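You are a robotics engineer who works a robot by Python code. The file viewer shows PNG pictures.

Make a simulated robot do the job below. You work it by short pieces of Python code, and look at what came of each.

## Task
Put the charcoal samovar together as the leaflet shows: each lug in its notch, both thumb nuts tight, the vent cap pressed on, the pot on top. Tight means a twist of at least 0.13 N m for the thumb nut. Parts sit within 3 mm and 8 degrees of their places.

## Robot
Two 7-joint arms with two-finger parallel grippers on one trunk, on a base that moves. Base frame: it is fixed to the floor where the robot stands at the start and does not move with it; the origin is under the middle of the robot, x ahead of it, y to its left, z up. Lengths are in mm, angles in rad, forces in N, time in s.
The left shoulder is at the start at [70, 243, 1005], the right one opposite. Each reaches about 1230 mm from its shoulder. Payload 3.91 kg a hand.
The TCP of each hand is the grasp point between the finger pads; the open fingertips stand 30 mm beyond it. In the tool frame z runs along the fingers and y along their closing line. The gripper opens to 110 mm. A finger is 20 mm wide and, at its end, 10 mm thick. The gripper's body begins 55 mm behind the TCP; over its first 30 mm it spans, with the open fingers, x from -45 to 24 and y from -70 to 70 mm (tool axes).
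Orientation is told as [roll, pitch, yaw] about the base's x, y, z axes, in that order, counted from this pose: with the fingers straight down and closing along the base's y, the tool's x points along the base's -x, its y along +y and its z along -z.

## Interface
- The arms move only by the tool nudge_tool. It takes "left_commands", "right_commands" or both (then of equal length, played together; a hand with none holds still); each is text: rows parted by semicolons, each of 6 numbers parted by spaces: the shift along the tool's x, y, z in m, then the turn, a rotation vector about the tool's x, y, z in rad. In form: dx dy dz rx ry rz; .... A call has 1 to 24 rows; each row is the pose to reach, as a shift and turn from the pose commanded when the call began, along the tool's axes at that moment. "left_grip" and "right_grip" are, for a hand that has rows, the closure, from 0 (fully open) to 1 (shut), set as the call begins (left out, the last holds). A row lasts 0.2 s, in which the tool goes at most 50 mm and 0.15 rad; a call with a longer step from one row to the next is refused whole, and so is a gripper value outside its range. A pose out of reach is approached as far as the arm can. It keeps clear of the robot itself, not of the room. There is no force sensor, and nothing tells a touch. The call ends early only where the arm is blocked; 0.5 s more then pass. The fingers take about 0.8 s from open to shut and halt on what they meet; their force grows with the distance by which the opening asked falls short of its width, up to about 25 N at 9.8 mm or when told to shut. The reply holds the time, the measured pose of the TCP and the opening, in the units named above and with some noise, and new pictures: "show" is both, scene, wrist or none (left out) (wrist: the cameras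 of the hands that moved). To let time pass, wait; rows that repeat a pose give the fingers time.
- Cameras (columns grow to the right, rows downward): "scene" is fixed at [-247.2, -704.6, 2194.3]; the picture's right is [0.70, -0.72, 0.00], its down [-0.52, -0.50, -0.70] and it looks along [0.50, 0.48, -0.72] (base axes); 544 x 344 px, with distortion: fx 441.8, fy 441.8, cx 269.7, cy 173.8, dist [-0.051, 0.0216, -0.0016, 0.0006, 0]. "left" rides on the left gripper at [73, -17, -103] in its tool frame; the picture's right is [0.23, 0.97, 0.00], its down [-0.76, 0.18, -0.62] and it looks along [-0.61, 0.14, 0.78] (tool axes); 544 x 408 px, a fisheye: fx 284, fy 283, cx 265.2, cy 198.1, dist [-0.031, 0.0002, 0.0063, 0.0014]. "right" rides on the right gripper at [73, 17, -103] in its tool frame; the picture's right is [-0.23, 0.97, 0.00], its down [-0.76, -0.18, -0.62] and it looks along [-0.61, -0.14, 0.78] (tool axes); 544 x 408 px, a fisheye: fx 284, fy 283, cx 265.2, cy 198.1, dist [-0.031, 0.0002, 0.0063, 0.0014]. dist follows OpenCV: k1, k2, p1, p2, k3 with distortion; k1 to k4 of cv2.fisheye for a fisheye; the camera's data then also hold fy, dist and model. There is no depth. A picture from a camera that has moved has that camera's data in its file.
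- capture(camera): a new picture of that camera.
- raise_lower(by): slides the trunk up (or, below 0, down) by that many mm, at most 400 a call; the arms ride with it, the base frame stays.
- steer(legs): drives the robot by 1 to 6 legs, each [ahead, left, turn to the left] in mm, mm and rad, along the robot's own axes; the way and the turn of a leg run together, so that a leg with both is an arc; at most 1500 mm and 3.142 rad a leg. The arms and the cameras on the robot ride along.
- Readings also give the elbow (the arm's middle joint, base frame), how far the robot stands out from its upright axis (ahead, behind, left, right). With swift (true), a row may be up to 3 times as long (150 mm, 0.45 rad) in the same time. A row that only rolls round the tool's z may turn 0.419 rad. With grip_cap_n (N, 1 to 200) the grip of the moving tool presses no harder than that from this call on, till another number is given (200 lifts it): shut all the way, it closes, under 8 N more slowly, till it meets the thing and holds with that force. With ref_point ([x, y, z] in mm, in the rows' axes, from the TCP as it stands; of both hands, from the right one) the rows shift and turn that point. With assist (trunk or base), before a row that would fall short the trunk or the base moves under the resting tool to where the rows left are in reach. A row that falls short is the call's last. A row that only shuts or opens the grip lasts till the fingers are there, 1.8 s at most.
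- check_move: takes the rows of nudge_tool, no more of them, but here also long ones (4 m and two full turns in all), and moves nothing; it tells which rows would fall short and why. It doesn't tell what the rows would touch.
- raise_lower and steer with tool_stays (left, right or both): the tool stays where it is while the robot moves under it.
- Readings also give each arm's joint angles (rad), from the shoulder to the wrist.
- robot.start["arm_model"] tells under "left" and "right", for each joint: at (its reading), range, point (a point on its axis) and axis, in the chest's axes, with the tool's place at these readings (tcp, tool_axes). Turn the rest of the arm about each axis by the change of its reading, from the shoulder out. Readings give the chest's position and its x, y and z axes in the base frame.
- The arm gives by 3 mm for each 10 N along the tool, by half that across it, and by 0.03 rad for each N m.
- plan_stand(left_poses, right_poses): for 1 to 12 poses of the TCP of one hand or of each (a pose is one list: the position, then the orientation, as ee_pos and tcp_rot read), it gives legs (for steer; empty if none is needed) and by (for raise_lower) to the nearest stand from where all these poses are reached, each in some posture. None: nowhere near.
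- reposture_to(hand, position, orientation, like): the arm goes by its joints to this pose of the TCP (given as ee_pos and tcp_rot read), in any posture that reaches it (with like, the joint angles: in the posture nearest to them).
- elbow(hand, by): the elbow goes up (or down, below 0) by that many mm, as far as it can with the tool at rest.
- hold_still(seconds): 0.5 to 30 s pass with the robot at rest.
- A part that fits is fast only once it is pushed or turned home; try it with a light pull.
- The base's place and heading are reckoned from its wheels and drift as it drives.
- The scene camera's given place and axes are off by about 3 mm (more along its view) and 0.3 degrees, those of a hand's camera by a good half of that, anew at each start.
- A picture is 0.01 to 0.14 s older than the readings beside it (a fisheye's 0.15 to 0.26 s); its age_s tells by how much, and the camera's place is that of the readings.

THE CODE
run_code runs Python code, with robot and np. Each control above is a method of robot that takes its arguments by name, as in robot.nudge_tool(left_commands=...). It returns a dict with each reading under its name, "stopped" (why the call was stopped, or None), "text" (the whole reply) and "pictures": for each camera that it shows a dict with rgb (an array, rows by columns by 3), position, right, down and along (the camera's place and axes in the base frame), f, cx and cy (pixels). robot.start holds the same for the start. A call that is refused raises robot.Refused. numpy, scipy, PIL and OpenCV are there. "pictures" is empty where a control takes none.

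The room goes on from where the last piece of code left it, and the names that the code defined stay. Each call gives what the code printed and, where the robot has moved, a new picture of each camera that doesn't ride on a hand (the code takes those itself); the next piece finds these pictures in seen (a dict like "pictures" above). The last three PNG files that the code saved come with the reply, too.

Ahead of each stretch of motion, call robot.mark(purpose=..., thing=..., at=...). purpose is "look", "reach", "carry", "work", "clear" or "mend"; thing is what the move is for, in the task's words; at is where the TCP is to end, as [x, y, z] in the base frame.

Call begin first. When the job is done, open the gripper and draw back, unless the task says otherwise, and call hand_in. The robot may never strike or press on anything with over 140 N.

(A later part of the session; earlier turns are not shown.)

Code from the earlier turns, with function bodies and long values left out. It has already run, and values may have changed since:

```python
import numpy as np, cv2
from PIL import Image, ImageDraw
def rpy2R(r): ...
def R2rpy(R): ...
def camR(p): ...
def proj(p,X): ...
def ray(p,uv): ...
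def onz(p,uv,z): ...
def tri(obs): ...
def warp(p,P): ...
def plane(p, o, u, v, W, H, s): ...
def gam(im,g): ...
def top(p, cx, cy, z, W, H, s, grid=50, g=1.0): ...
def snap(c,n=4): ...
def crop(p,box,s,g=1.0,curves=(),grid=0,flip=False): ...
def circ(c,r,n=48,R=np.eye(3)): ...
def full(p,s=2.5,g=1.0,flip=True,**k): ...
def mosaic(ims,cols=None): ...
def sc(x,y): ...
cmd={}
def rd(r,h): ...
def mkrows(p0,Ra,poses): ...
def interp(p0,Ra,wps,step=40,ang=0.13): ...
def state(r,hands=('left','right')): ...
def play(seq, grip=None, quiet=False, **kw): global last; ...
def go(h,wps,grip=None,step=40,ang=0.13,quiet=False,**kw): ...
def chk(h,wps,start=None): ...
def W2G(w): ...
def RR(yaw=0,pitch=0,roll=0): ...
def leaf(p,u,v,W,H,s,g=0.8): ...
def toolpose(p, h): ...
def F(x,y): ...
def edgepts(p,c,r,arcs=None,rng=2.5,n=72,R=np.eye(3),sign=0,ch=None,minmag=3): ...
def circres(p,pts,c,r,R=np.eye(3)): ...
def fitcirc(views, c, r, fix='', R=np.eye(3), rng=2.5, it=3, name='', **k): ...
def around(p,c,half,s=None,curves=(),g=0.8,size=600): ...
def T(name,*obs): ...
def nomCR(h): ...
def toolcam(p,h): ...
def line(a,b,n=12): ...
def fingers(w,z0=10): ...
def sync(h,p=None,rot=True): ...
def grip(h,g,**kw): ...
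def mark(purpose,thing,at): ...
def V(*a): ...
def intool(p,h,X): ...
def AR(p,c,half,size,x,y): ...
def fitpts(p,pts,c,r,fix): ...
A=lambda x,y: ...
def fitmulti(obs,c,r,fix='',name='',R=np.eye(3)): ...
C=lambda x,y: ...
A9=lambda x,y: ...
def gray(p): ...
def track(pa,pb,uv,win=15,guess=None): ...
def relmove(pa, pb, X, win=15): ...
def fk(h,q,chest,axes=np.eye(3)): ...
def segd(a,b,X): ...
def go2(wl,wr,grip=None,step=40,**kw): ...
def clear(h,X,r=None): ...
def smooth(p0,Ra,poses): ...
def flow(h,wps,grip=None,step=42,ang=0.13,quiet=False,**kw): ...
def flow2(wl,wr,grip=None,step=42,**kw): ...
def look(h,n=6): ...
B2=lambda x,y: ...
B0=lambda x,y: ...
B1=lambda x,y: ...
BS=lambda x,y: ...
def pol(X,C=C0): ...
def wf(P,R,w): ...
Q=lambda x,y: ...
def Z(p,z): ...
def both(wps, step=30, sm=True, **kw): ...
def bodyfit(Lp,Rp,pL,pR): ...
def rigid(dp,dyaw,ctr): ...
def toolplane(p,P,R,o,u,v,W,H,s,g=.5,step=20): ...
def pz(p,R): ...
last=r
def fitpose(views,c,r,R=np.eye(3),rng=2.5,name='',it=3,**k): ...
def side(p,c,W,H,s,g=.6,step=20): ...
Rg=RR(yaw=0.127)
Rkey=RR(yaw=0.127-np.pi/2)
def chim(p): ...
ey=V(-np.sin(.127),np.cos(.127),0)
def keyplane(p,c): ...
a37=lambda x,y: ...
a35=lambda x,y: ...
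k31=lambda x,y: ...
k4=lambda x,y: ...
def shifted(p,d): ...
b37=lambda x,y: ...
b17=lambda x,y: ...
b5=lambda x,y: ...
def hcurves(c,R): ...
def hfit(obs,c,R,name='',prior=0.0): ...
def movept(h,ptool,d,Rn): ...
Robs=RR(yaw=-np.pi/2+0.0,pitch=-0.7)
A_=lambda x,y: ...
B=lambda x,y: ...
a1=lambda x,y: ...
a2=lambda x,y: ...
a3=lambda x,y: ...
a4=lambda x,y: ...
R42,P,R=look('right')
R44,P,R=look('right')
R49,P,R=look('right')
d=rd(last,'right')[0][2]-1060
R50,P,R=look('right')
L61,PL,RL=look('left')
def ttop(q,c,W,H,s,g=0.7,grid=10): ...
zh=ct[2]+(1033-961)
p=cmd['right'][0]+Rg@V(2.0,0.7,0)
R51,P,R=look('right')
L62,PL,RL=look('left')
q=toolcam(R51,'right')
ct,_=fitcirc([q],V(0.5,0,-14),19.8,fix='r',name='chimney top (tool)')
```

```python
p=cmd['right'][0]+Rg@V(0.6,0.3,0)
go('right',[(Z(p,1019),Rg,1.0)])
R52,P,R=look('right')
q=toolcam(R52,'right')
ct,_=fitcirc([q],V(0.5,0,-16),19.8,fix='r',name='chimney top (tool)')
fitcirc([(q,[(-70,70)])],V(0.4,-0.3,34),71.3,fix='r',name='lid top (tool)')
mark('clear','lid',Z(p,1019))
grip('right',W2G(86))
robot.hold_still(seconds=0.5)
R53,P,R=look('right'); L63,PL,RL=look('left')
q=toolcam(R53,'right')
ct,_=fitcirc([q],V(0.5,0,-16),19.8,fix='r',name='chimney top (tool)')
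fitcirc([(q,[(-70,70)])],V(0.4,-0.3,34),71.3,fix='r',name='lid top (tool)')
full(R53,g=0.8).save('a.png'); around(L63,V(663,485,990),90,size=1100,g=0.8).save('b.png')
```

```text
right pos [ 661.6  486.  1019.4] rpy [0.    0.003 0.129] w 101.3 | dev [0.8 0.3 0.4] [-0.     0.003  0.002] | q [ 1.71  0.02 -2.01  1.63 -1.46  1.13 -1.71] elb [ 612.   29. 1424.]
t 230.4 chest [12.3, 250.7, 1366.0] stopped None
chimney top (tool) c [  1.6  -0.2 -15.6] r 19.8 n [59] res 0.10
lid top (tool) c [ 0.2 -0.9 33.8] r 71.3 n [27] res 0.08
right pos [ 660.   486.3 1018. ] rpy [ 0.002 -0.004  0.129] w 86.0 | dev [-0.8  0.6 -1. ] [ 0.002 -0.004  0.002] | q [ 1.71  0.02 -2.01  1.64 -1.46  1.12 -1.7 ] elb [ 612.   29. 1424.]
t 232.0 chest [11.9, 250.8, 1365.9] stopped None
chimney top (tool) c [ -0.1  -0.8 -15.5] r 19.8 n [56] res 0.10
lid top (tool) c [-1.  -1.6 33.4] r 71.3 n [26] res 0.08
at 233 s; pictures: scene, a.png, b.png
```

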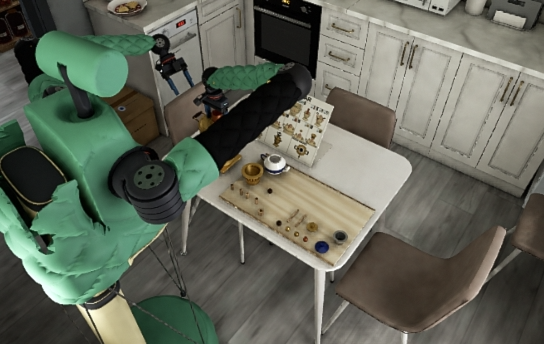

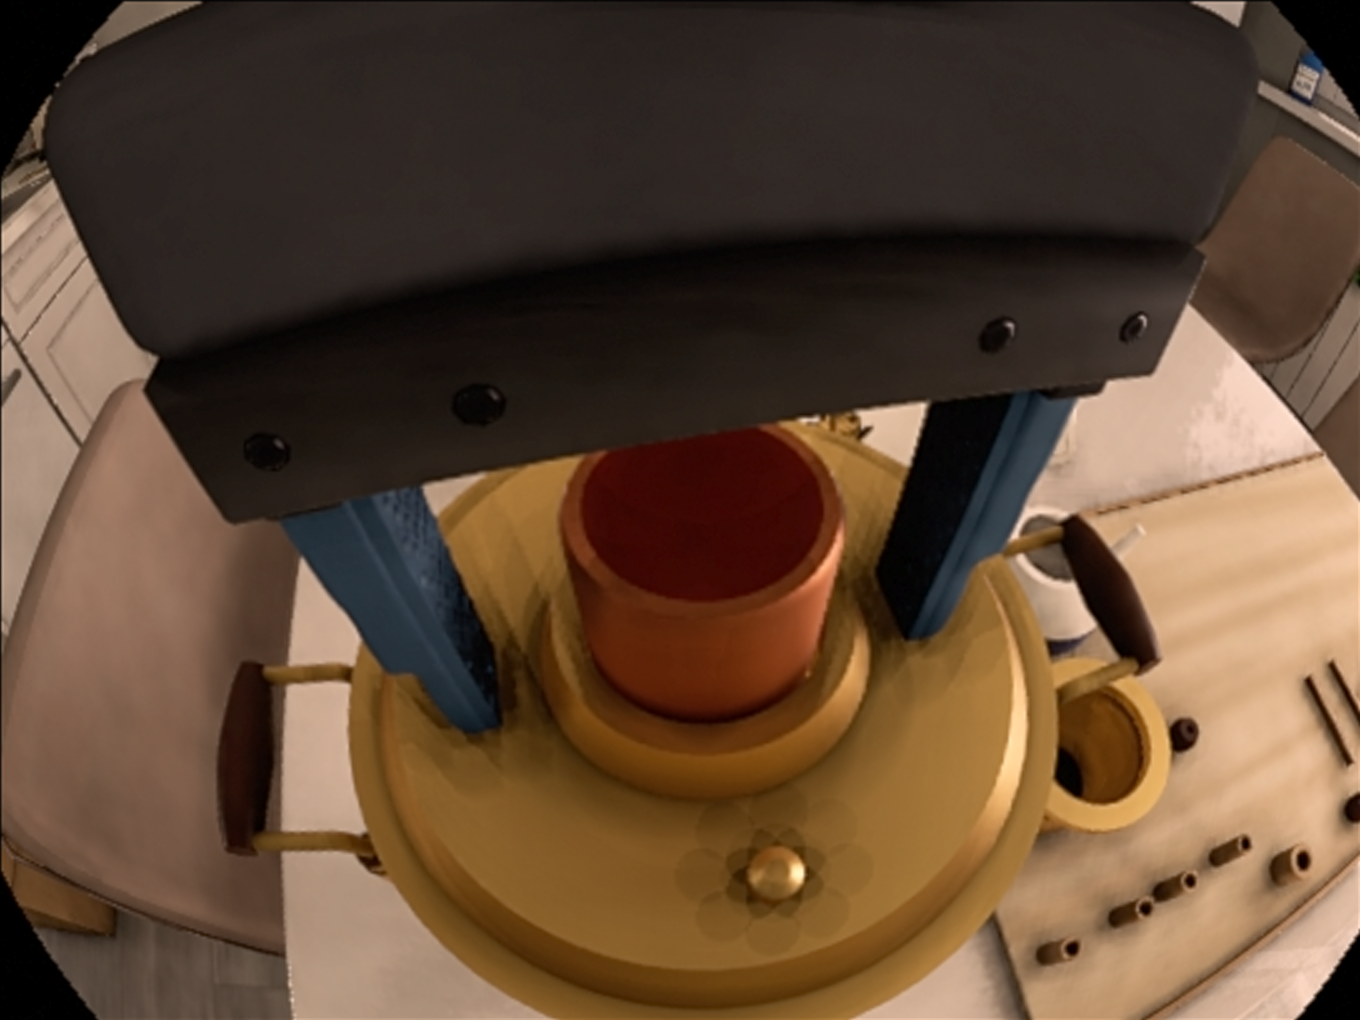

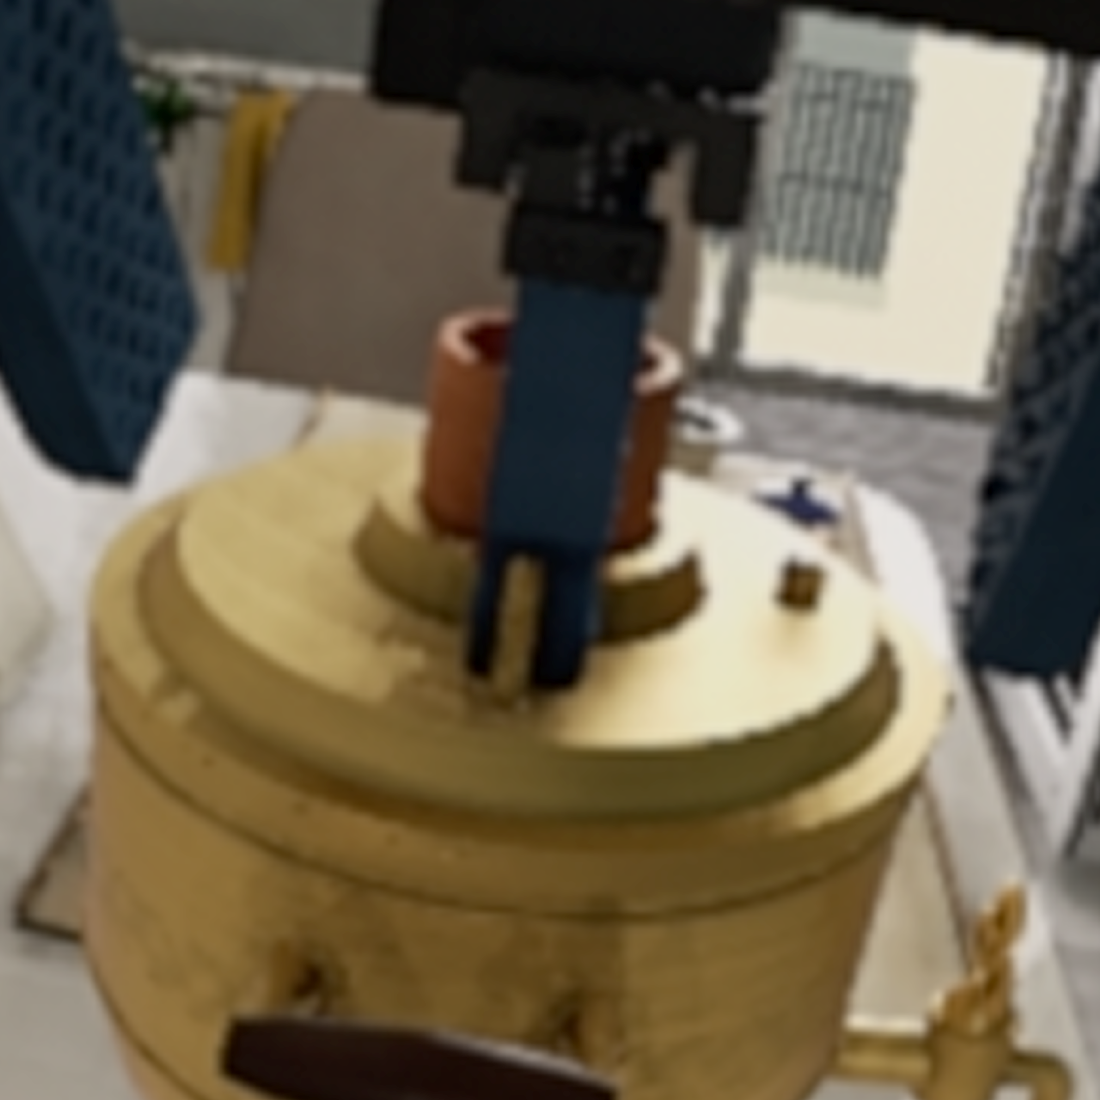

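```python
p=cmd['right'][0].copy()
mark('clear','lid',Z(p,1078))
go('right',[(Z(p,1078),Rg,30)],quiet=True)
R54=snap('right',4)
mark('reach','knob',[668,180,789])
Rm=RR(0.127-0.6); Rm2=RR(0.127-1.25)
flow('right',[(V(664,370,1075),Rm,42,0.15),(V(667,235,985),Rm2,42,0.15),(V(668,183,880),Rkey,42,0.15),(V(668,180,832),Rkey,24)],grip=W2G(42))
robot.hold_still(seconds=0.5)
R55,P,R=look('right')
full(R55,g=0.8).save('a.png'); full(R54,g=0.8).save('b.png')
around(R55,V(668,180,768),30,size=800,g=0.55).save('c.png')
```

```text
right pos [667.1 181.9 831.6] rpy [ 0.004 -0.002 -1.445] w 42.5 | dev [-0.9  1.9 -0.4] [-0.001 -0.004 -0.001] | q [ 1.52  0.48 -2.19  1.82 -1.81  0.96 -0.26] elb [ 565. -218. 1319.]
t 237.1 chest [12.1, 247.3, 1364.2] stopped None
at 238 s; pictures: scene, a.png, b.png, c.png
```

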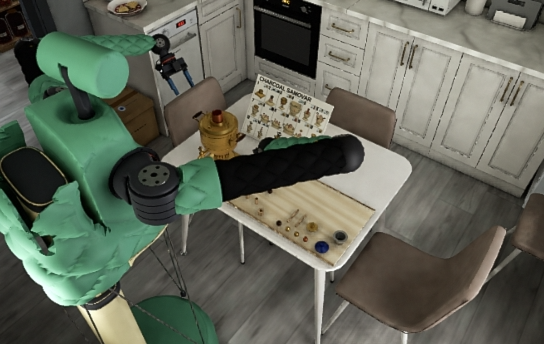

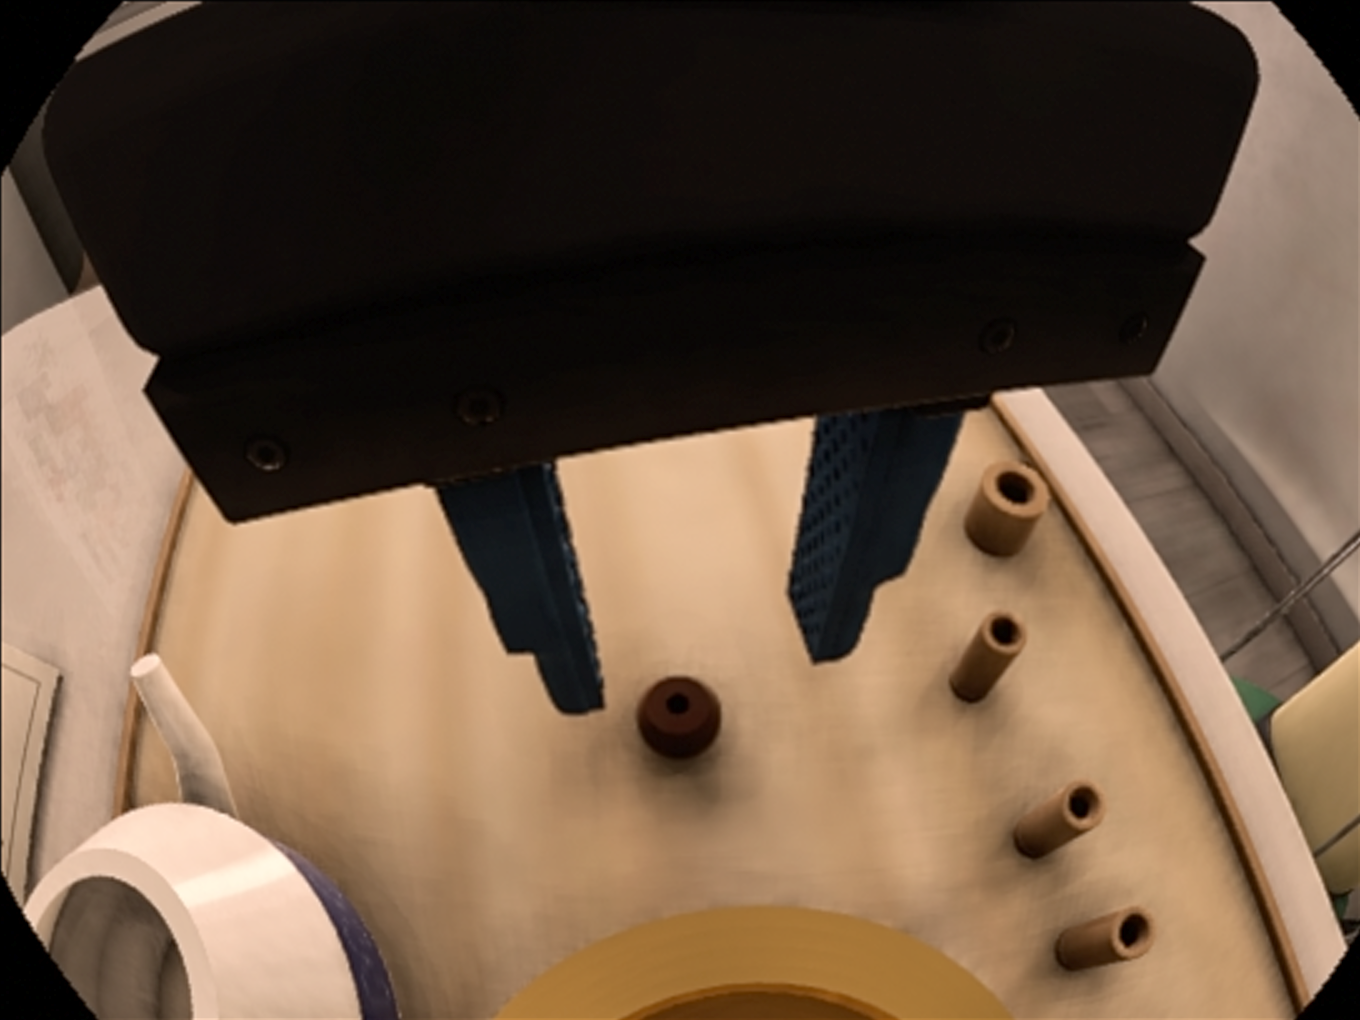

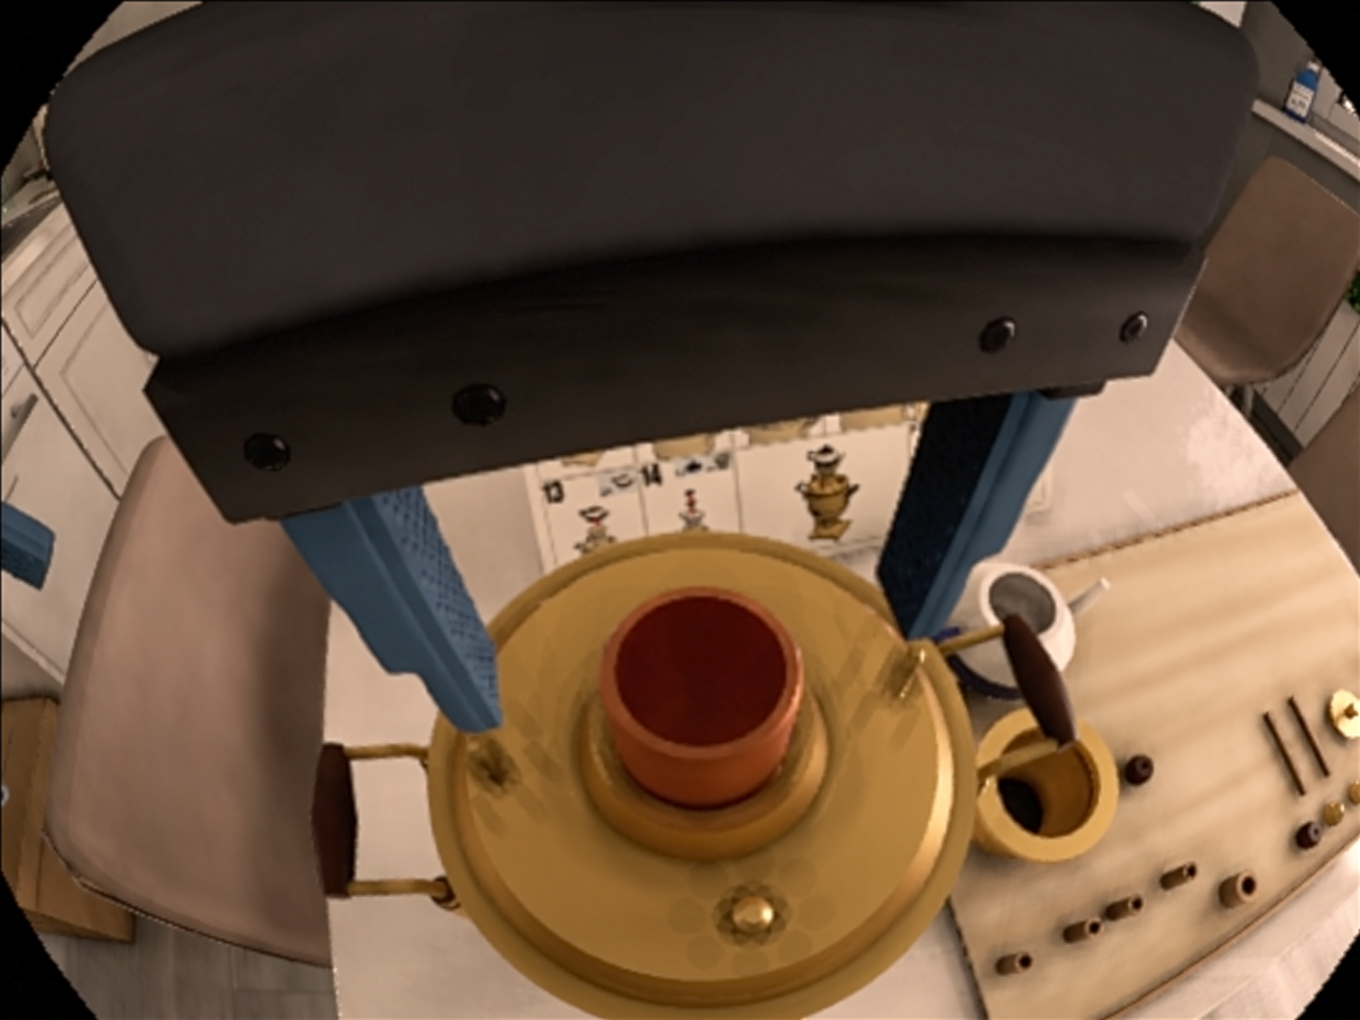

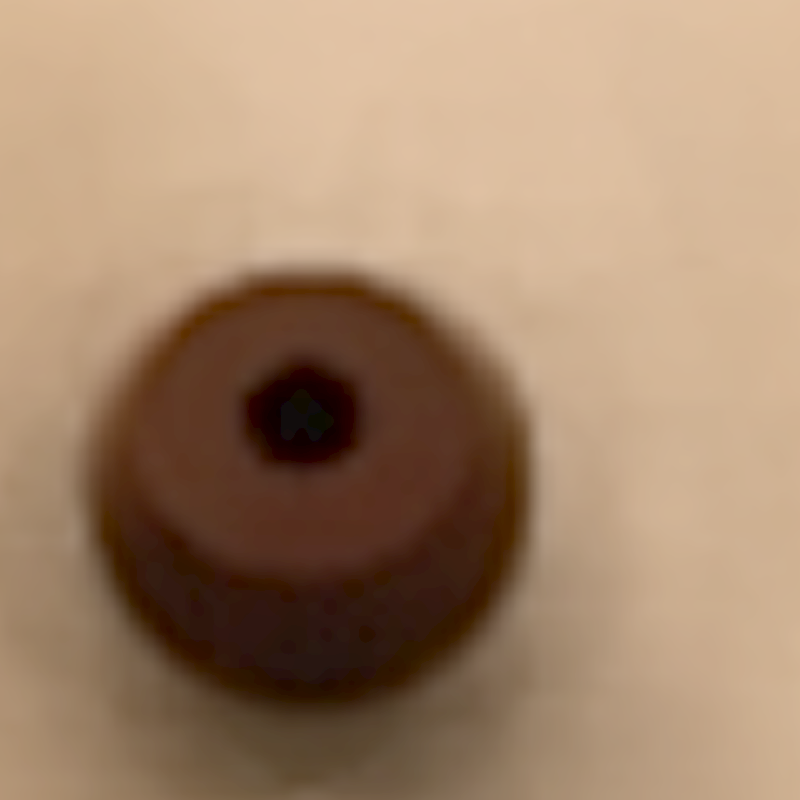

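```python
KB=V(672,183,774)
ims=[around(p,V(672,183,768),22,size=500,g=0.55) for p in (R55,R44,R42,R54,R53,R49)]
mosaic(ims,3).save('a.png')
ims=[side(p,V(571,32,768),40,40,12,g=.55,step=5) for p in (R42,R44,R54)]
mosaic(ims,3).save('b.png')
```

```text
at 238 s; pictures: a.png, b.png
```

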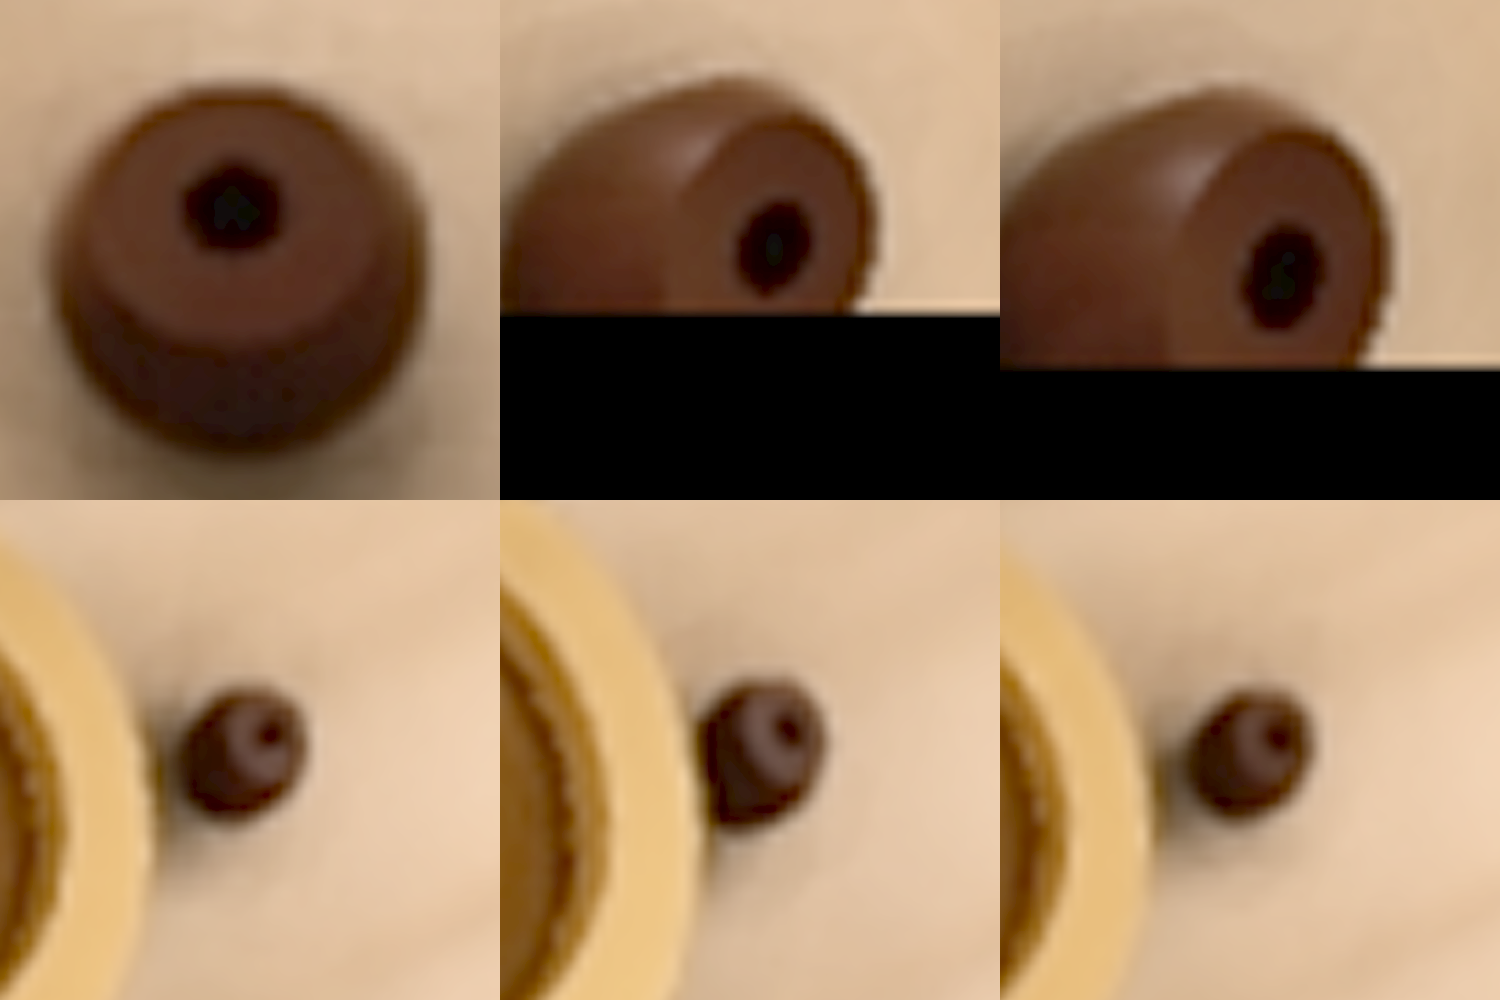

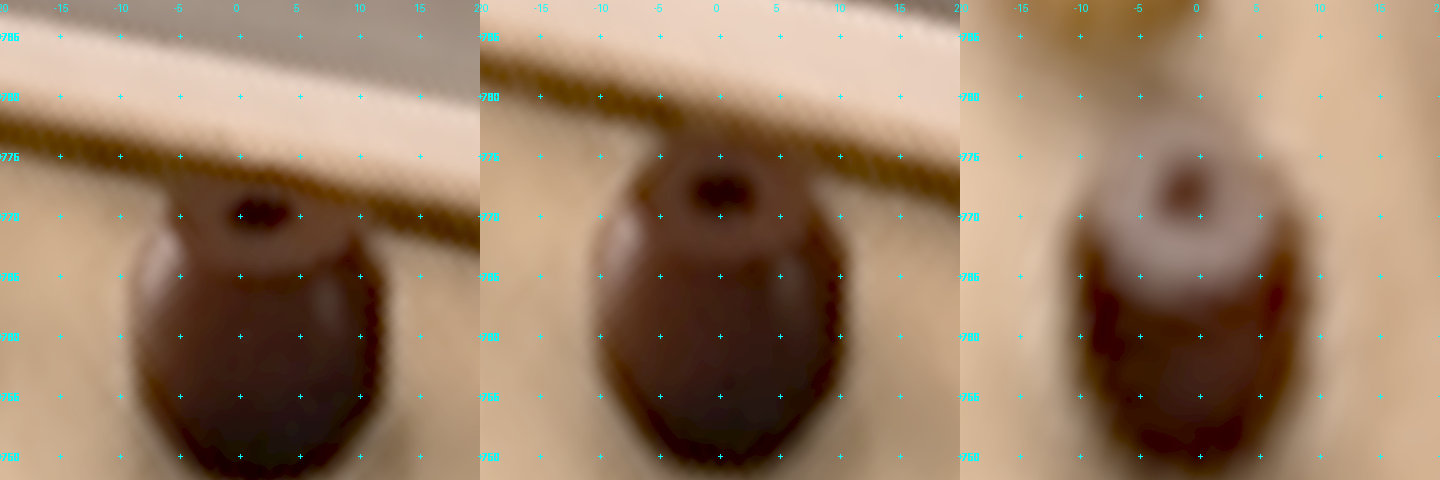

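```python
c=V(672,183,768)
o=[(R55,AR(R55,c,22,500,233,207)),(R44,AR(R44,c,22,500,275,246)),(R42,AR(R42,c,22,500,284,277)),(R54,AR(R54,c,22,500,269,235)),(R53,AR(R53,c,22,500,288,231)),(R49,AR(R49,c,22,500,277,238))]
KB=T('knob hole',*o)
k1,r1=fitcirc([R55],KB,2.8,fix='z',name='hole',sign=1,rng=1.5)
k2,r2=fitcirc([(R55,[(-40,40),(140,220)])],KB-V(0,0,6),10.5,fix='yz',name='waist',sign=1,rng=2)
k3,r3=fitcirc([(R55,[(20,170)])],KB,7.8,fix='z',name='top',sign=-1,rng=1.5,minmag=1)
print(intool(R55,'right',k1))
# studs
for s in (1,-1):
    pass
ims=[around(R54,V(663,485,995)+s*61*ey,22,size=600,g=0.8) for s in (1,-1)]+[around(L63,V(667,486,995)+61*ey,22,size=600,g=0.8)]
L64,PL,RL=look('left')
ims.append(around(L64,V(667,486,1000),60,size=600,g=0.8))
mosaic(ims,2).save('a.png')
```

```text
knob hole [672.5 182.3 773.4] [(-0.3, 0.6), (-1.7, 1.0), (-2.0, 4.2), (-0.1, 0.2), (1.4, 0.2), (0.7, 0.4)]
hole c [672.8 182.8 773.4] r 2.9 n [72] res 0.10
waist c [672.6 182.3 767.4] r 10.8 n [31] res 0.40
top c [672.8 182.9 773.4] r 7.9 n [30] res 0.09
[ 2.15645129  5.48895749 57.38026362]
at 238 s; pictures: a.png
```

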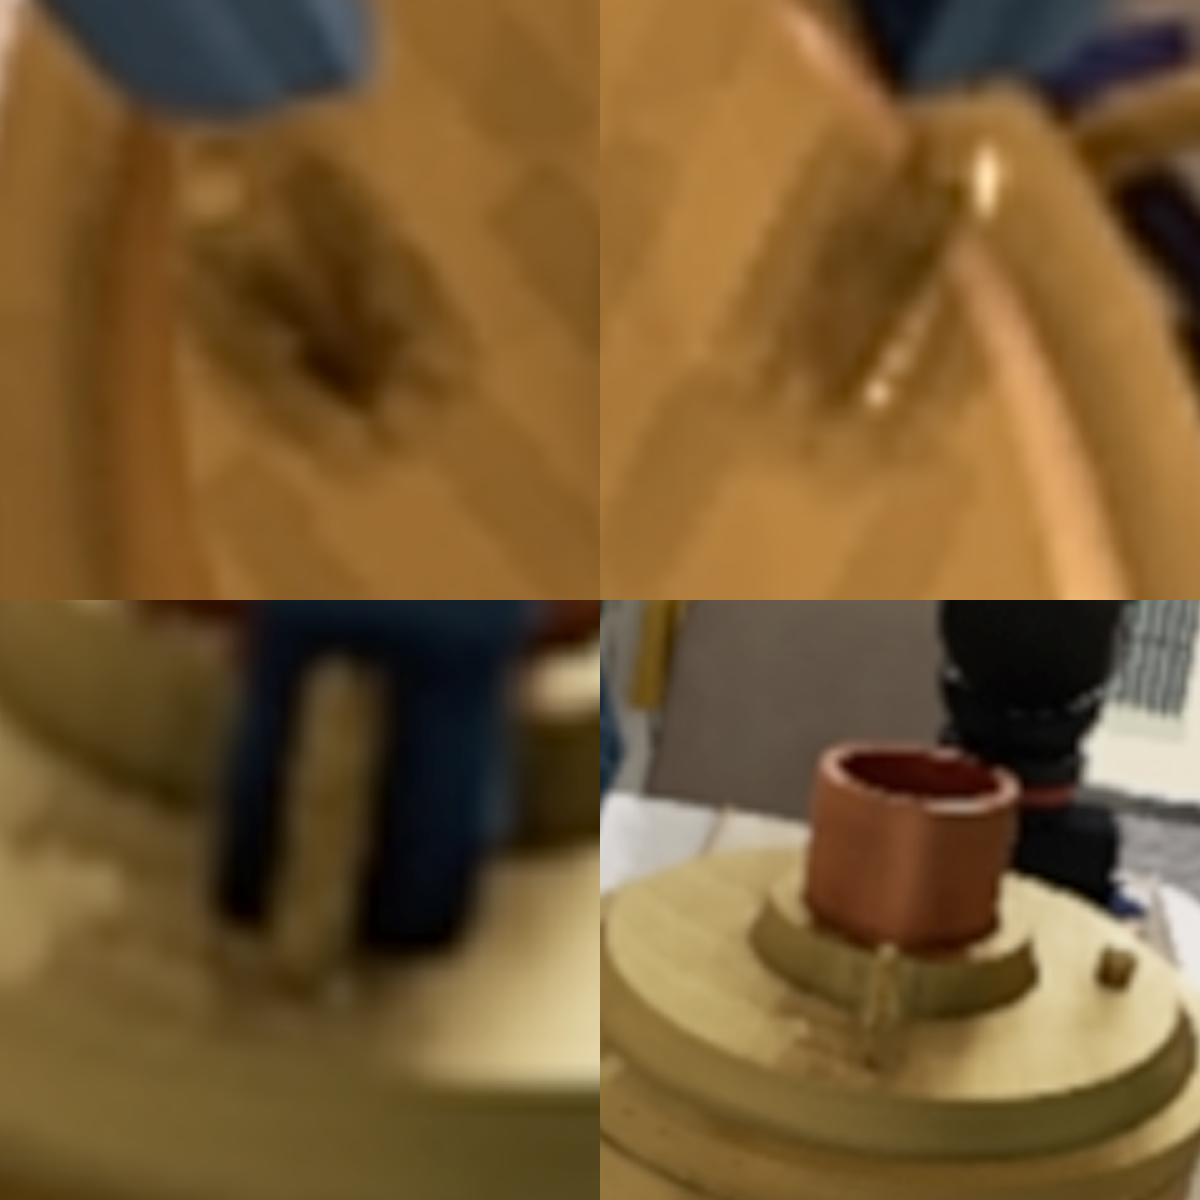

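```python
Pt=intool(R55,'right',k1)
p=cmd['right'][0]+Rkey@V(Pt[0],Pt[1],Pt[2]-16)
print(p)
mark('reach','knob',p)
go('right',[(p+V(0,0,14),Rkey,14),(p,Rkey,7)],grip=W2G(34))
grip('right',1,grip_cap_n=20)
R56,P,R=look('right')
q=toolcam(R56,'right')
h,_=fitcirc([q],V(0,0,16),2.9,fix='z',name='hole',sign=1,rng=2.5)
t,_=fitcirc([(q,[(-70,70),(130,230)])],h,7.9,fix='r',name='top',rng=1.5,minmag=1)
around(q,V(0,0,20),45,size=900,g=0.55,curves=[circ(h,2.9,12),circ(t,7.9,24)]).save('a.png')
```

```text
[673.17161756 182.83430914 790.61973638]
right pos [673.1 183.5 789. ] rpy [ 0.003 -0.002 -1.445] w 34.2 | dev [-0.1  0.7 -1.6] [-0.002 -0.003 -0.001] | q [ 1.46  0.45 -2.19  1.75 -1.84  0.94 -0.27] elb [ 567. -209. 1289.]
t 238.9 chest [12.4, 247.2, 1364.2] stopped None
right pos [673.6 183.  789.2] rpy [-0.002 -0.003 -1.445] w 21.3 | dev [ 0.4  0.2 -1.4] [-0.003  0.002 -0.001] | q [ 1.46  0.45 -2.19  1.74 -1.83  0.94 -0.28] elb [ 567. -209. 1289.]
t 240.1 chest [12.2, 247.2, 1364.2] stopped None
hole c [ 0.  -0.1 16. ] r 2.9 n [72] res 0.10
top c [ 0.5 -0.  15.2] r 7.9 n [50] res 0.12
at 240 s; pictures: scene, a.png
```

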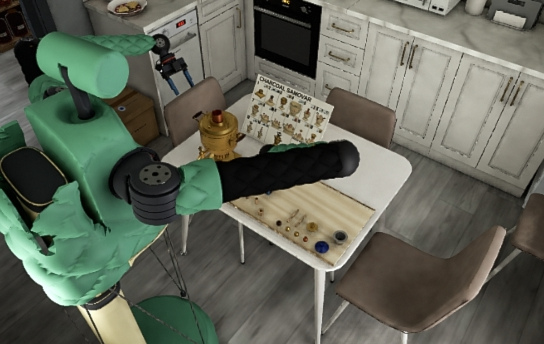

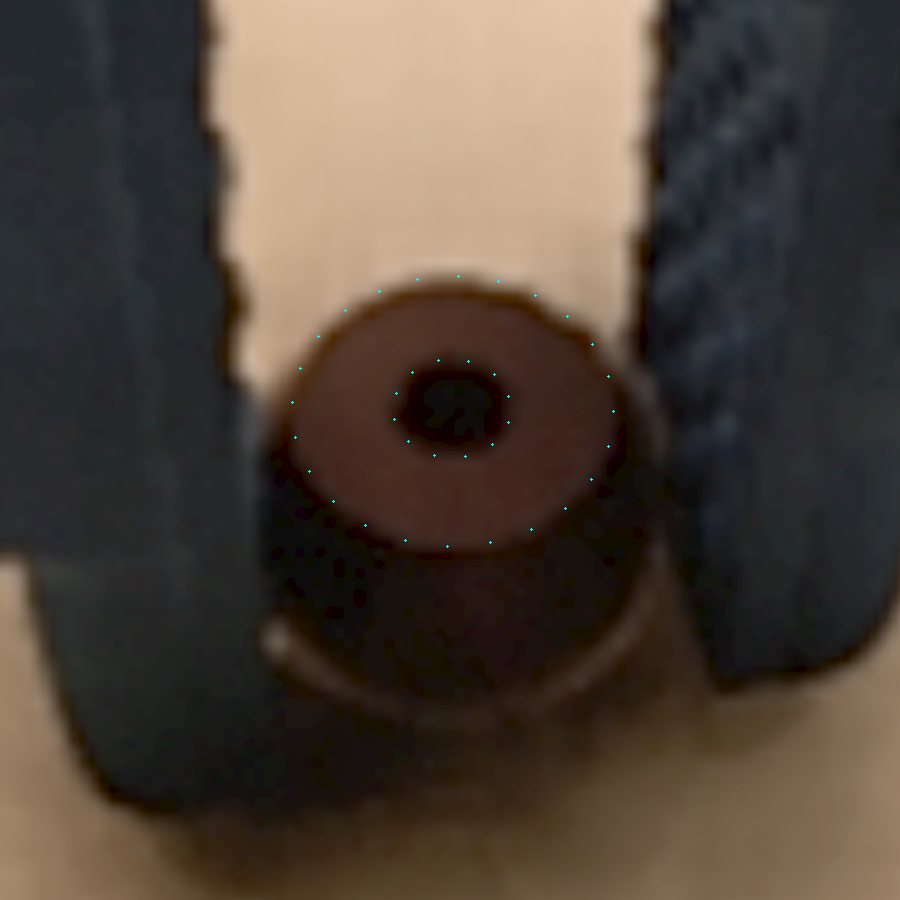

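```python
AX=V(663,485.5,0); SL=AX+61*ey; SR=AX-61*ey
wps=[(V(672,186,860),Rkey,36),(V(668,250,1000),Rkey),(V(664,380,1085),Rkey),(V(659,510,1088),Rkey),(Z(SL,1075),Rkey,22),(Z(SL,1056),Rkey,10)]
r=chk('right',[(w[0],w[1]) for w in wps]+[(Z(SL,1015),Rkey)])
print(SL,SR)
```

```text
every row is in reach
[655.27380844 546.00872635   0.        ] [670.72619156 424.99127365   0.        ]
at 240 s; pictures: scene
```

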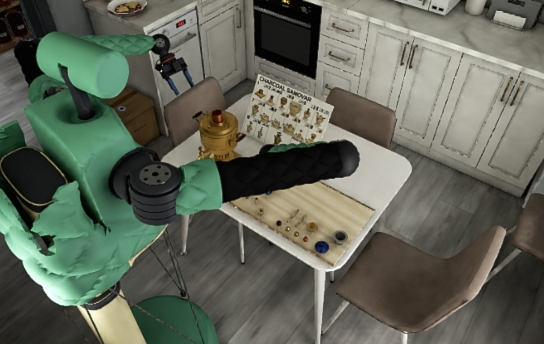

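```python
mark('carry','knob',Z(SL,1018))
wps=[(V(672,186,860),Rkey,36),(V(668,250,1000),Rkey),(V(664,380,1087),Rkey),(V(659,510,1090),Rkey),(Z(SL,1075),Rkey,22),(Z(SL,1056),Rkey,10)]
flow2([(cmd['left'][0]+V(0,20,0),Robs,3)],wps)
robot.hold_still(seconds=0.5)
R57,P,R=look('right'); L65,PL,RL=look('left')
q=toolcam(R57,'right')
h,_=fitcirc([q],V(0,0,15.6),2.9,fix='z',name='hole',sign=1,rng=2.5)
full(R57,g=0.8).save('a.png')
around(q,V(0,0,45),45,size=900,g=0.8).save('b.png')
around(L65,Z(SL,1015),40,size=900,g=0.7).save('c.png')
```

```text
left pos [ 636.8  698.6 1097.3] rpy [-1.000e-03 -6.980e-01 -1.567e+00] w 72.0 | dev [-0.2  0.8 -0.9] [0.002 0.001 0.003] | q [ 1.02  1.42 -1.18  1.92  2.1  -1.16 -1.26] elb [ 172. 1014. 1317.]
right pos [ 655.8  545.1 1055.4] rpy [ 0.    -0.002 -1.446] w 21.3 | dev [ 0.5 -0.9 -0.6] [-0.002 -0.    -0.002] | q [ 1.68 -0.05 -1.91  1.56 -1.46  1.23 -0.12] elb [ 606.   67. 1416.]
t 244.2 chest [12.5, 250.0, 1365.3] stopped None
hole c [ 0.2 -0.1 15.6] r 3.0 n [41] res 0.09
at 245 s; pictures: scene, a.png, b.png, c.png
```

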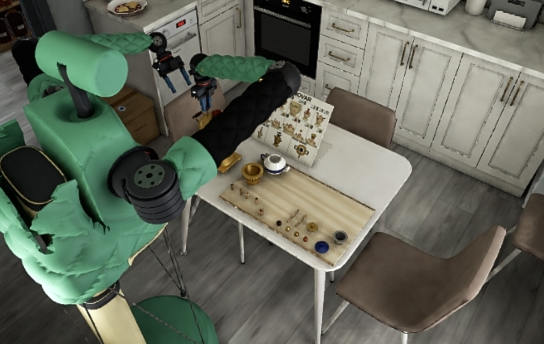

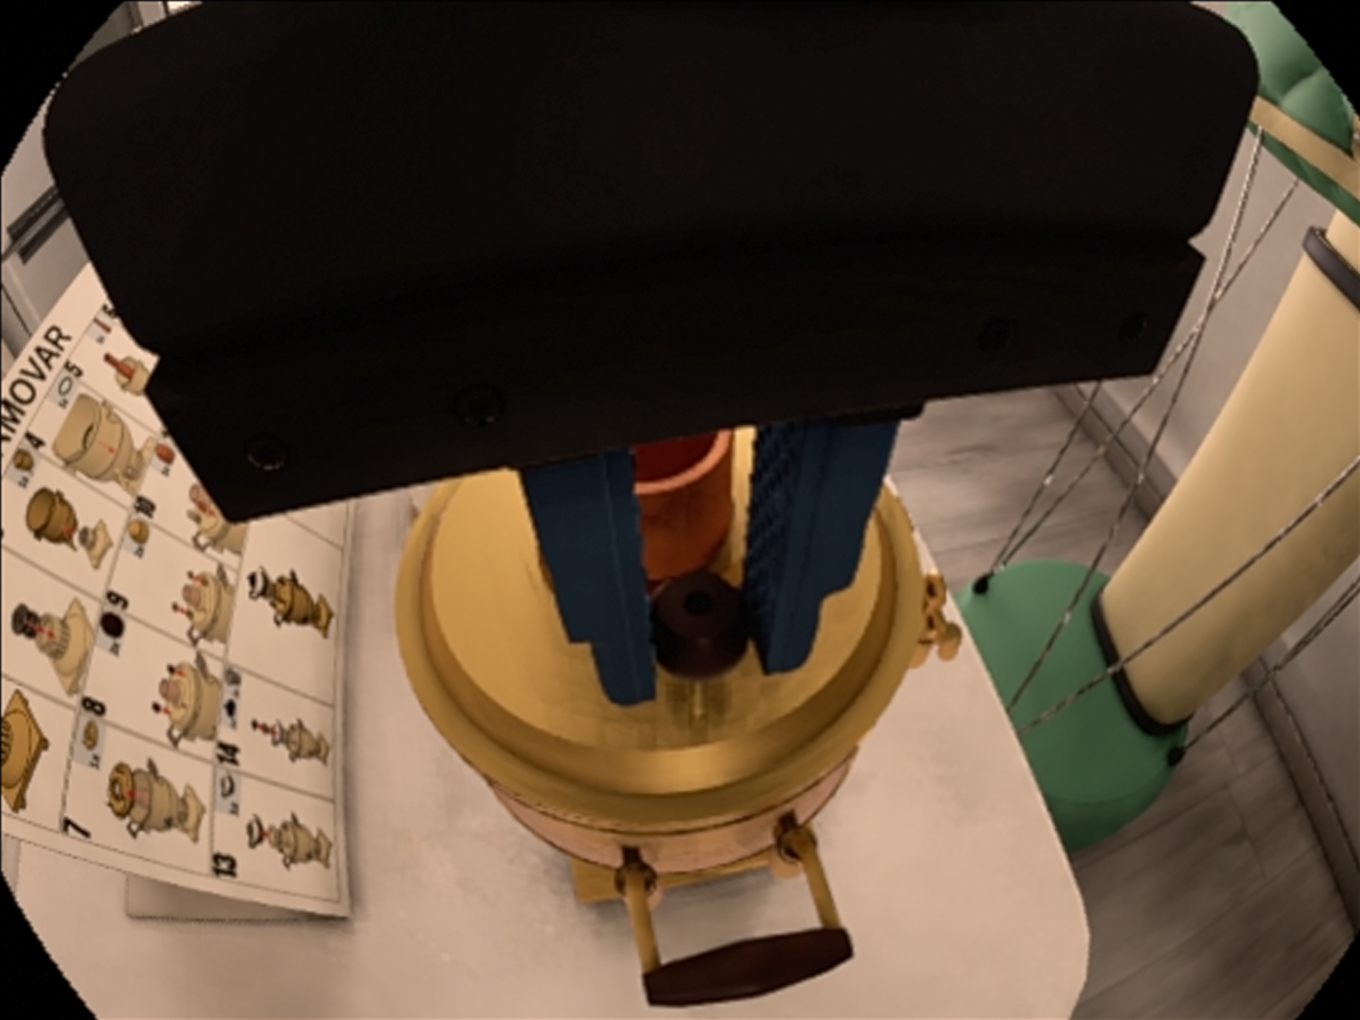

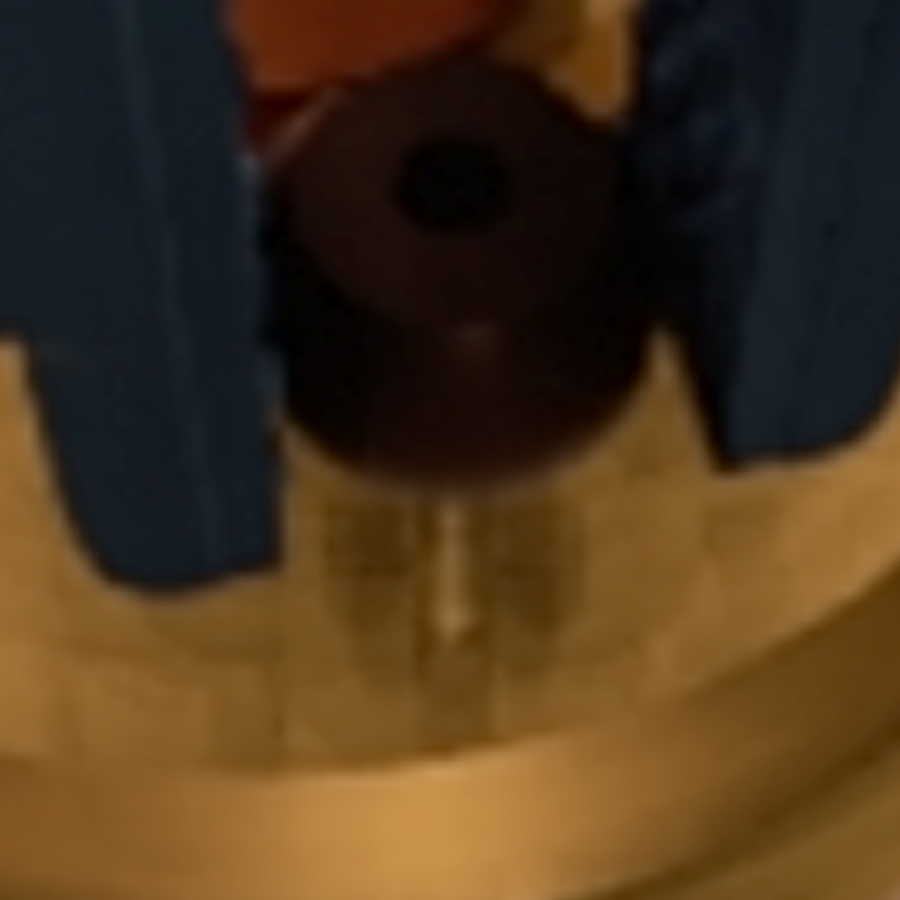

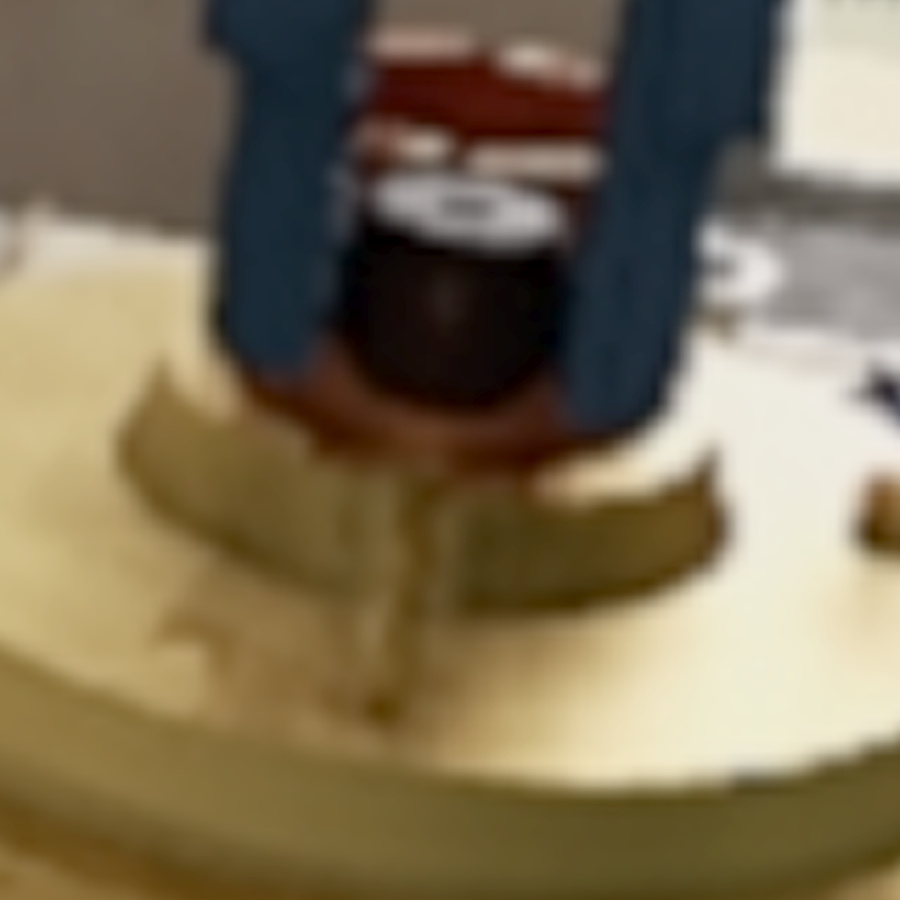

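```python
out={}
for nm,p,arc in (('R44',R44,[(-30,210)]),('R42',R42,[(0,180)])):
    c,_=fitcirc([(p,arc)],V(779,72,773),71.3,fix='r',name=nm+' lid top'); out[nm]=c
ims=[]
for nm,p in (('R44',R44),('R42',R42)):
    c=out[nm]; s=c+61*ey
    ims+= [top(p,s[0],s[1],c[2],24,24,20,grid=4,g=1.0),top(p,s[0],s[1],c[2]+26,24,24,20,grid=4,g=1.0)]
    print(s)
mosaic(ims,2).save('a.png')
q=toolcam(R57,'right')
cl,_=fitcirc([(q,[(-100,-22),(22,100),(-12,12)])],V(-61,0,72),71.3,fix='r',name='lid top (tool)')
cl2,_=fitcirc([(q,[(-110,-50),(50,110)])],cl+V(0,0,11),88.4,fix='r',name='lid rim (tool)')
full(q,g=0.8,curves=[circ(cl,71.3,72),circ(cl2,88.4,72),line(cl+V(61,0,0),cl+V(61,0,-26),6)]).save('b.png')
```

```text
R44 lid top c [779.5  71.3 773.9] r 71.3 n [48] res 0.11
R42 lid top c [779.3  73.2 772.7] r 71.3 n [36] res 0.11
[771.7420603  131.79355422 773.92646715]
[771.58672236 133.745163   772.65887281]
lid top (tool) c [-61.7  -0.   71. ] r 71.3 n [33] res 0.10
lid rim (tool) c [-61.5  -0.1  83.2] r 88.4 n [21] res 0.20
at 245 s; pictures: a.png, b.png
```

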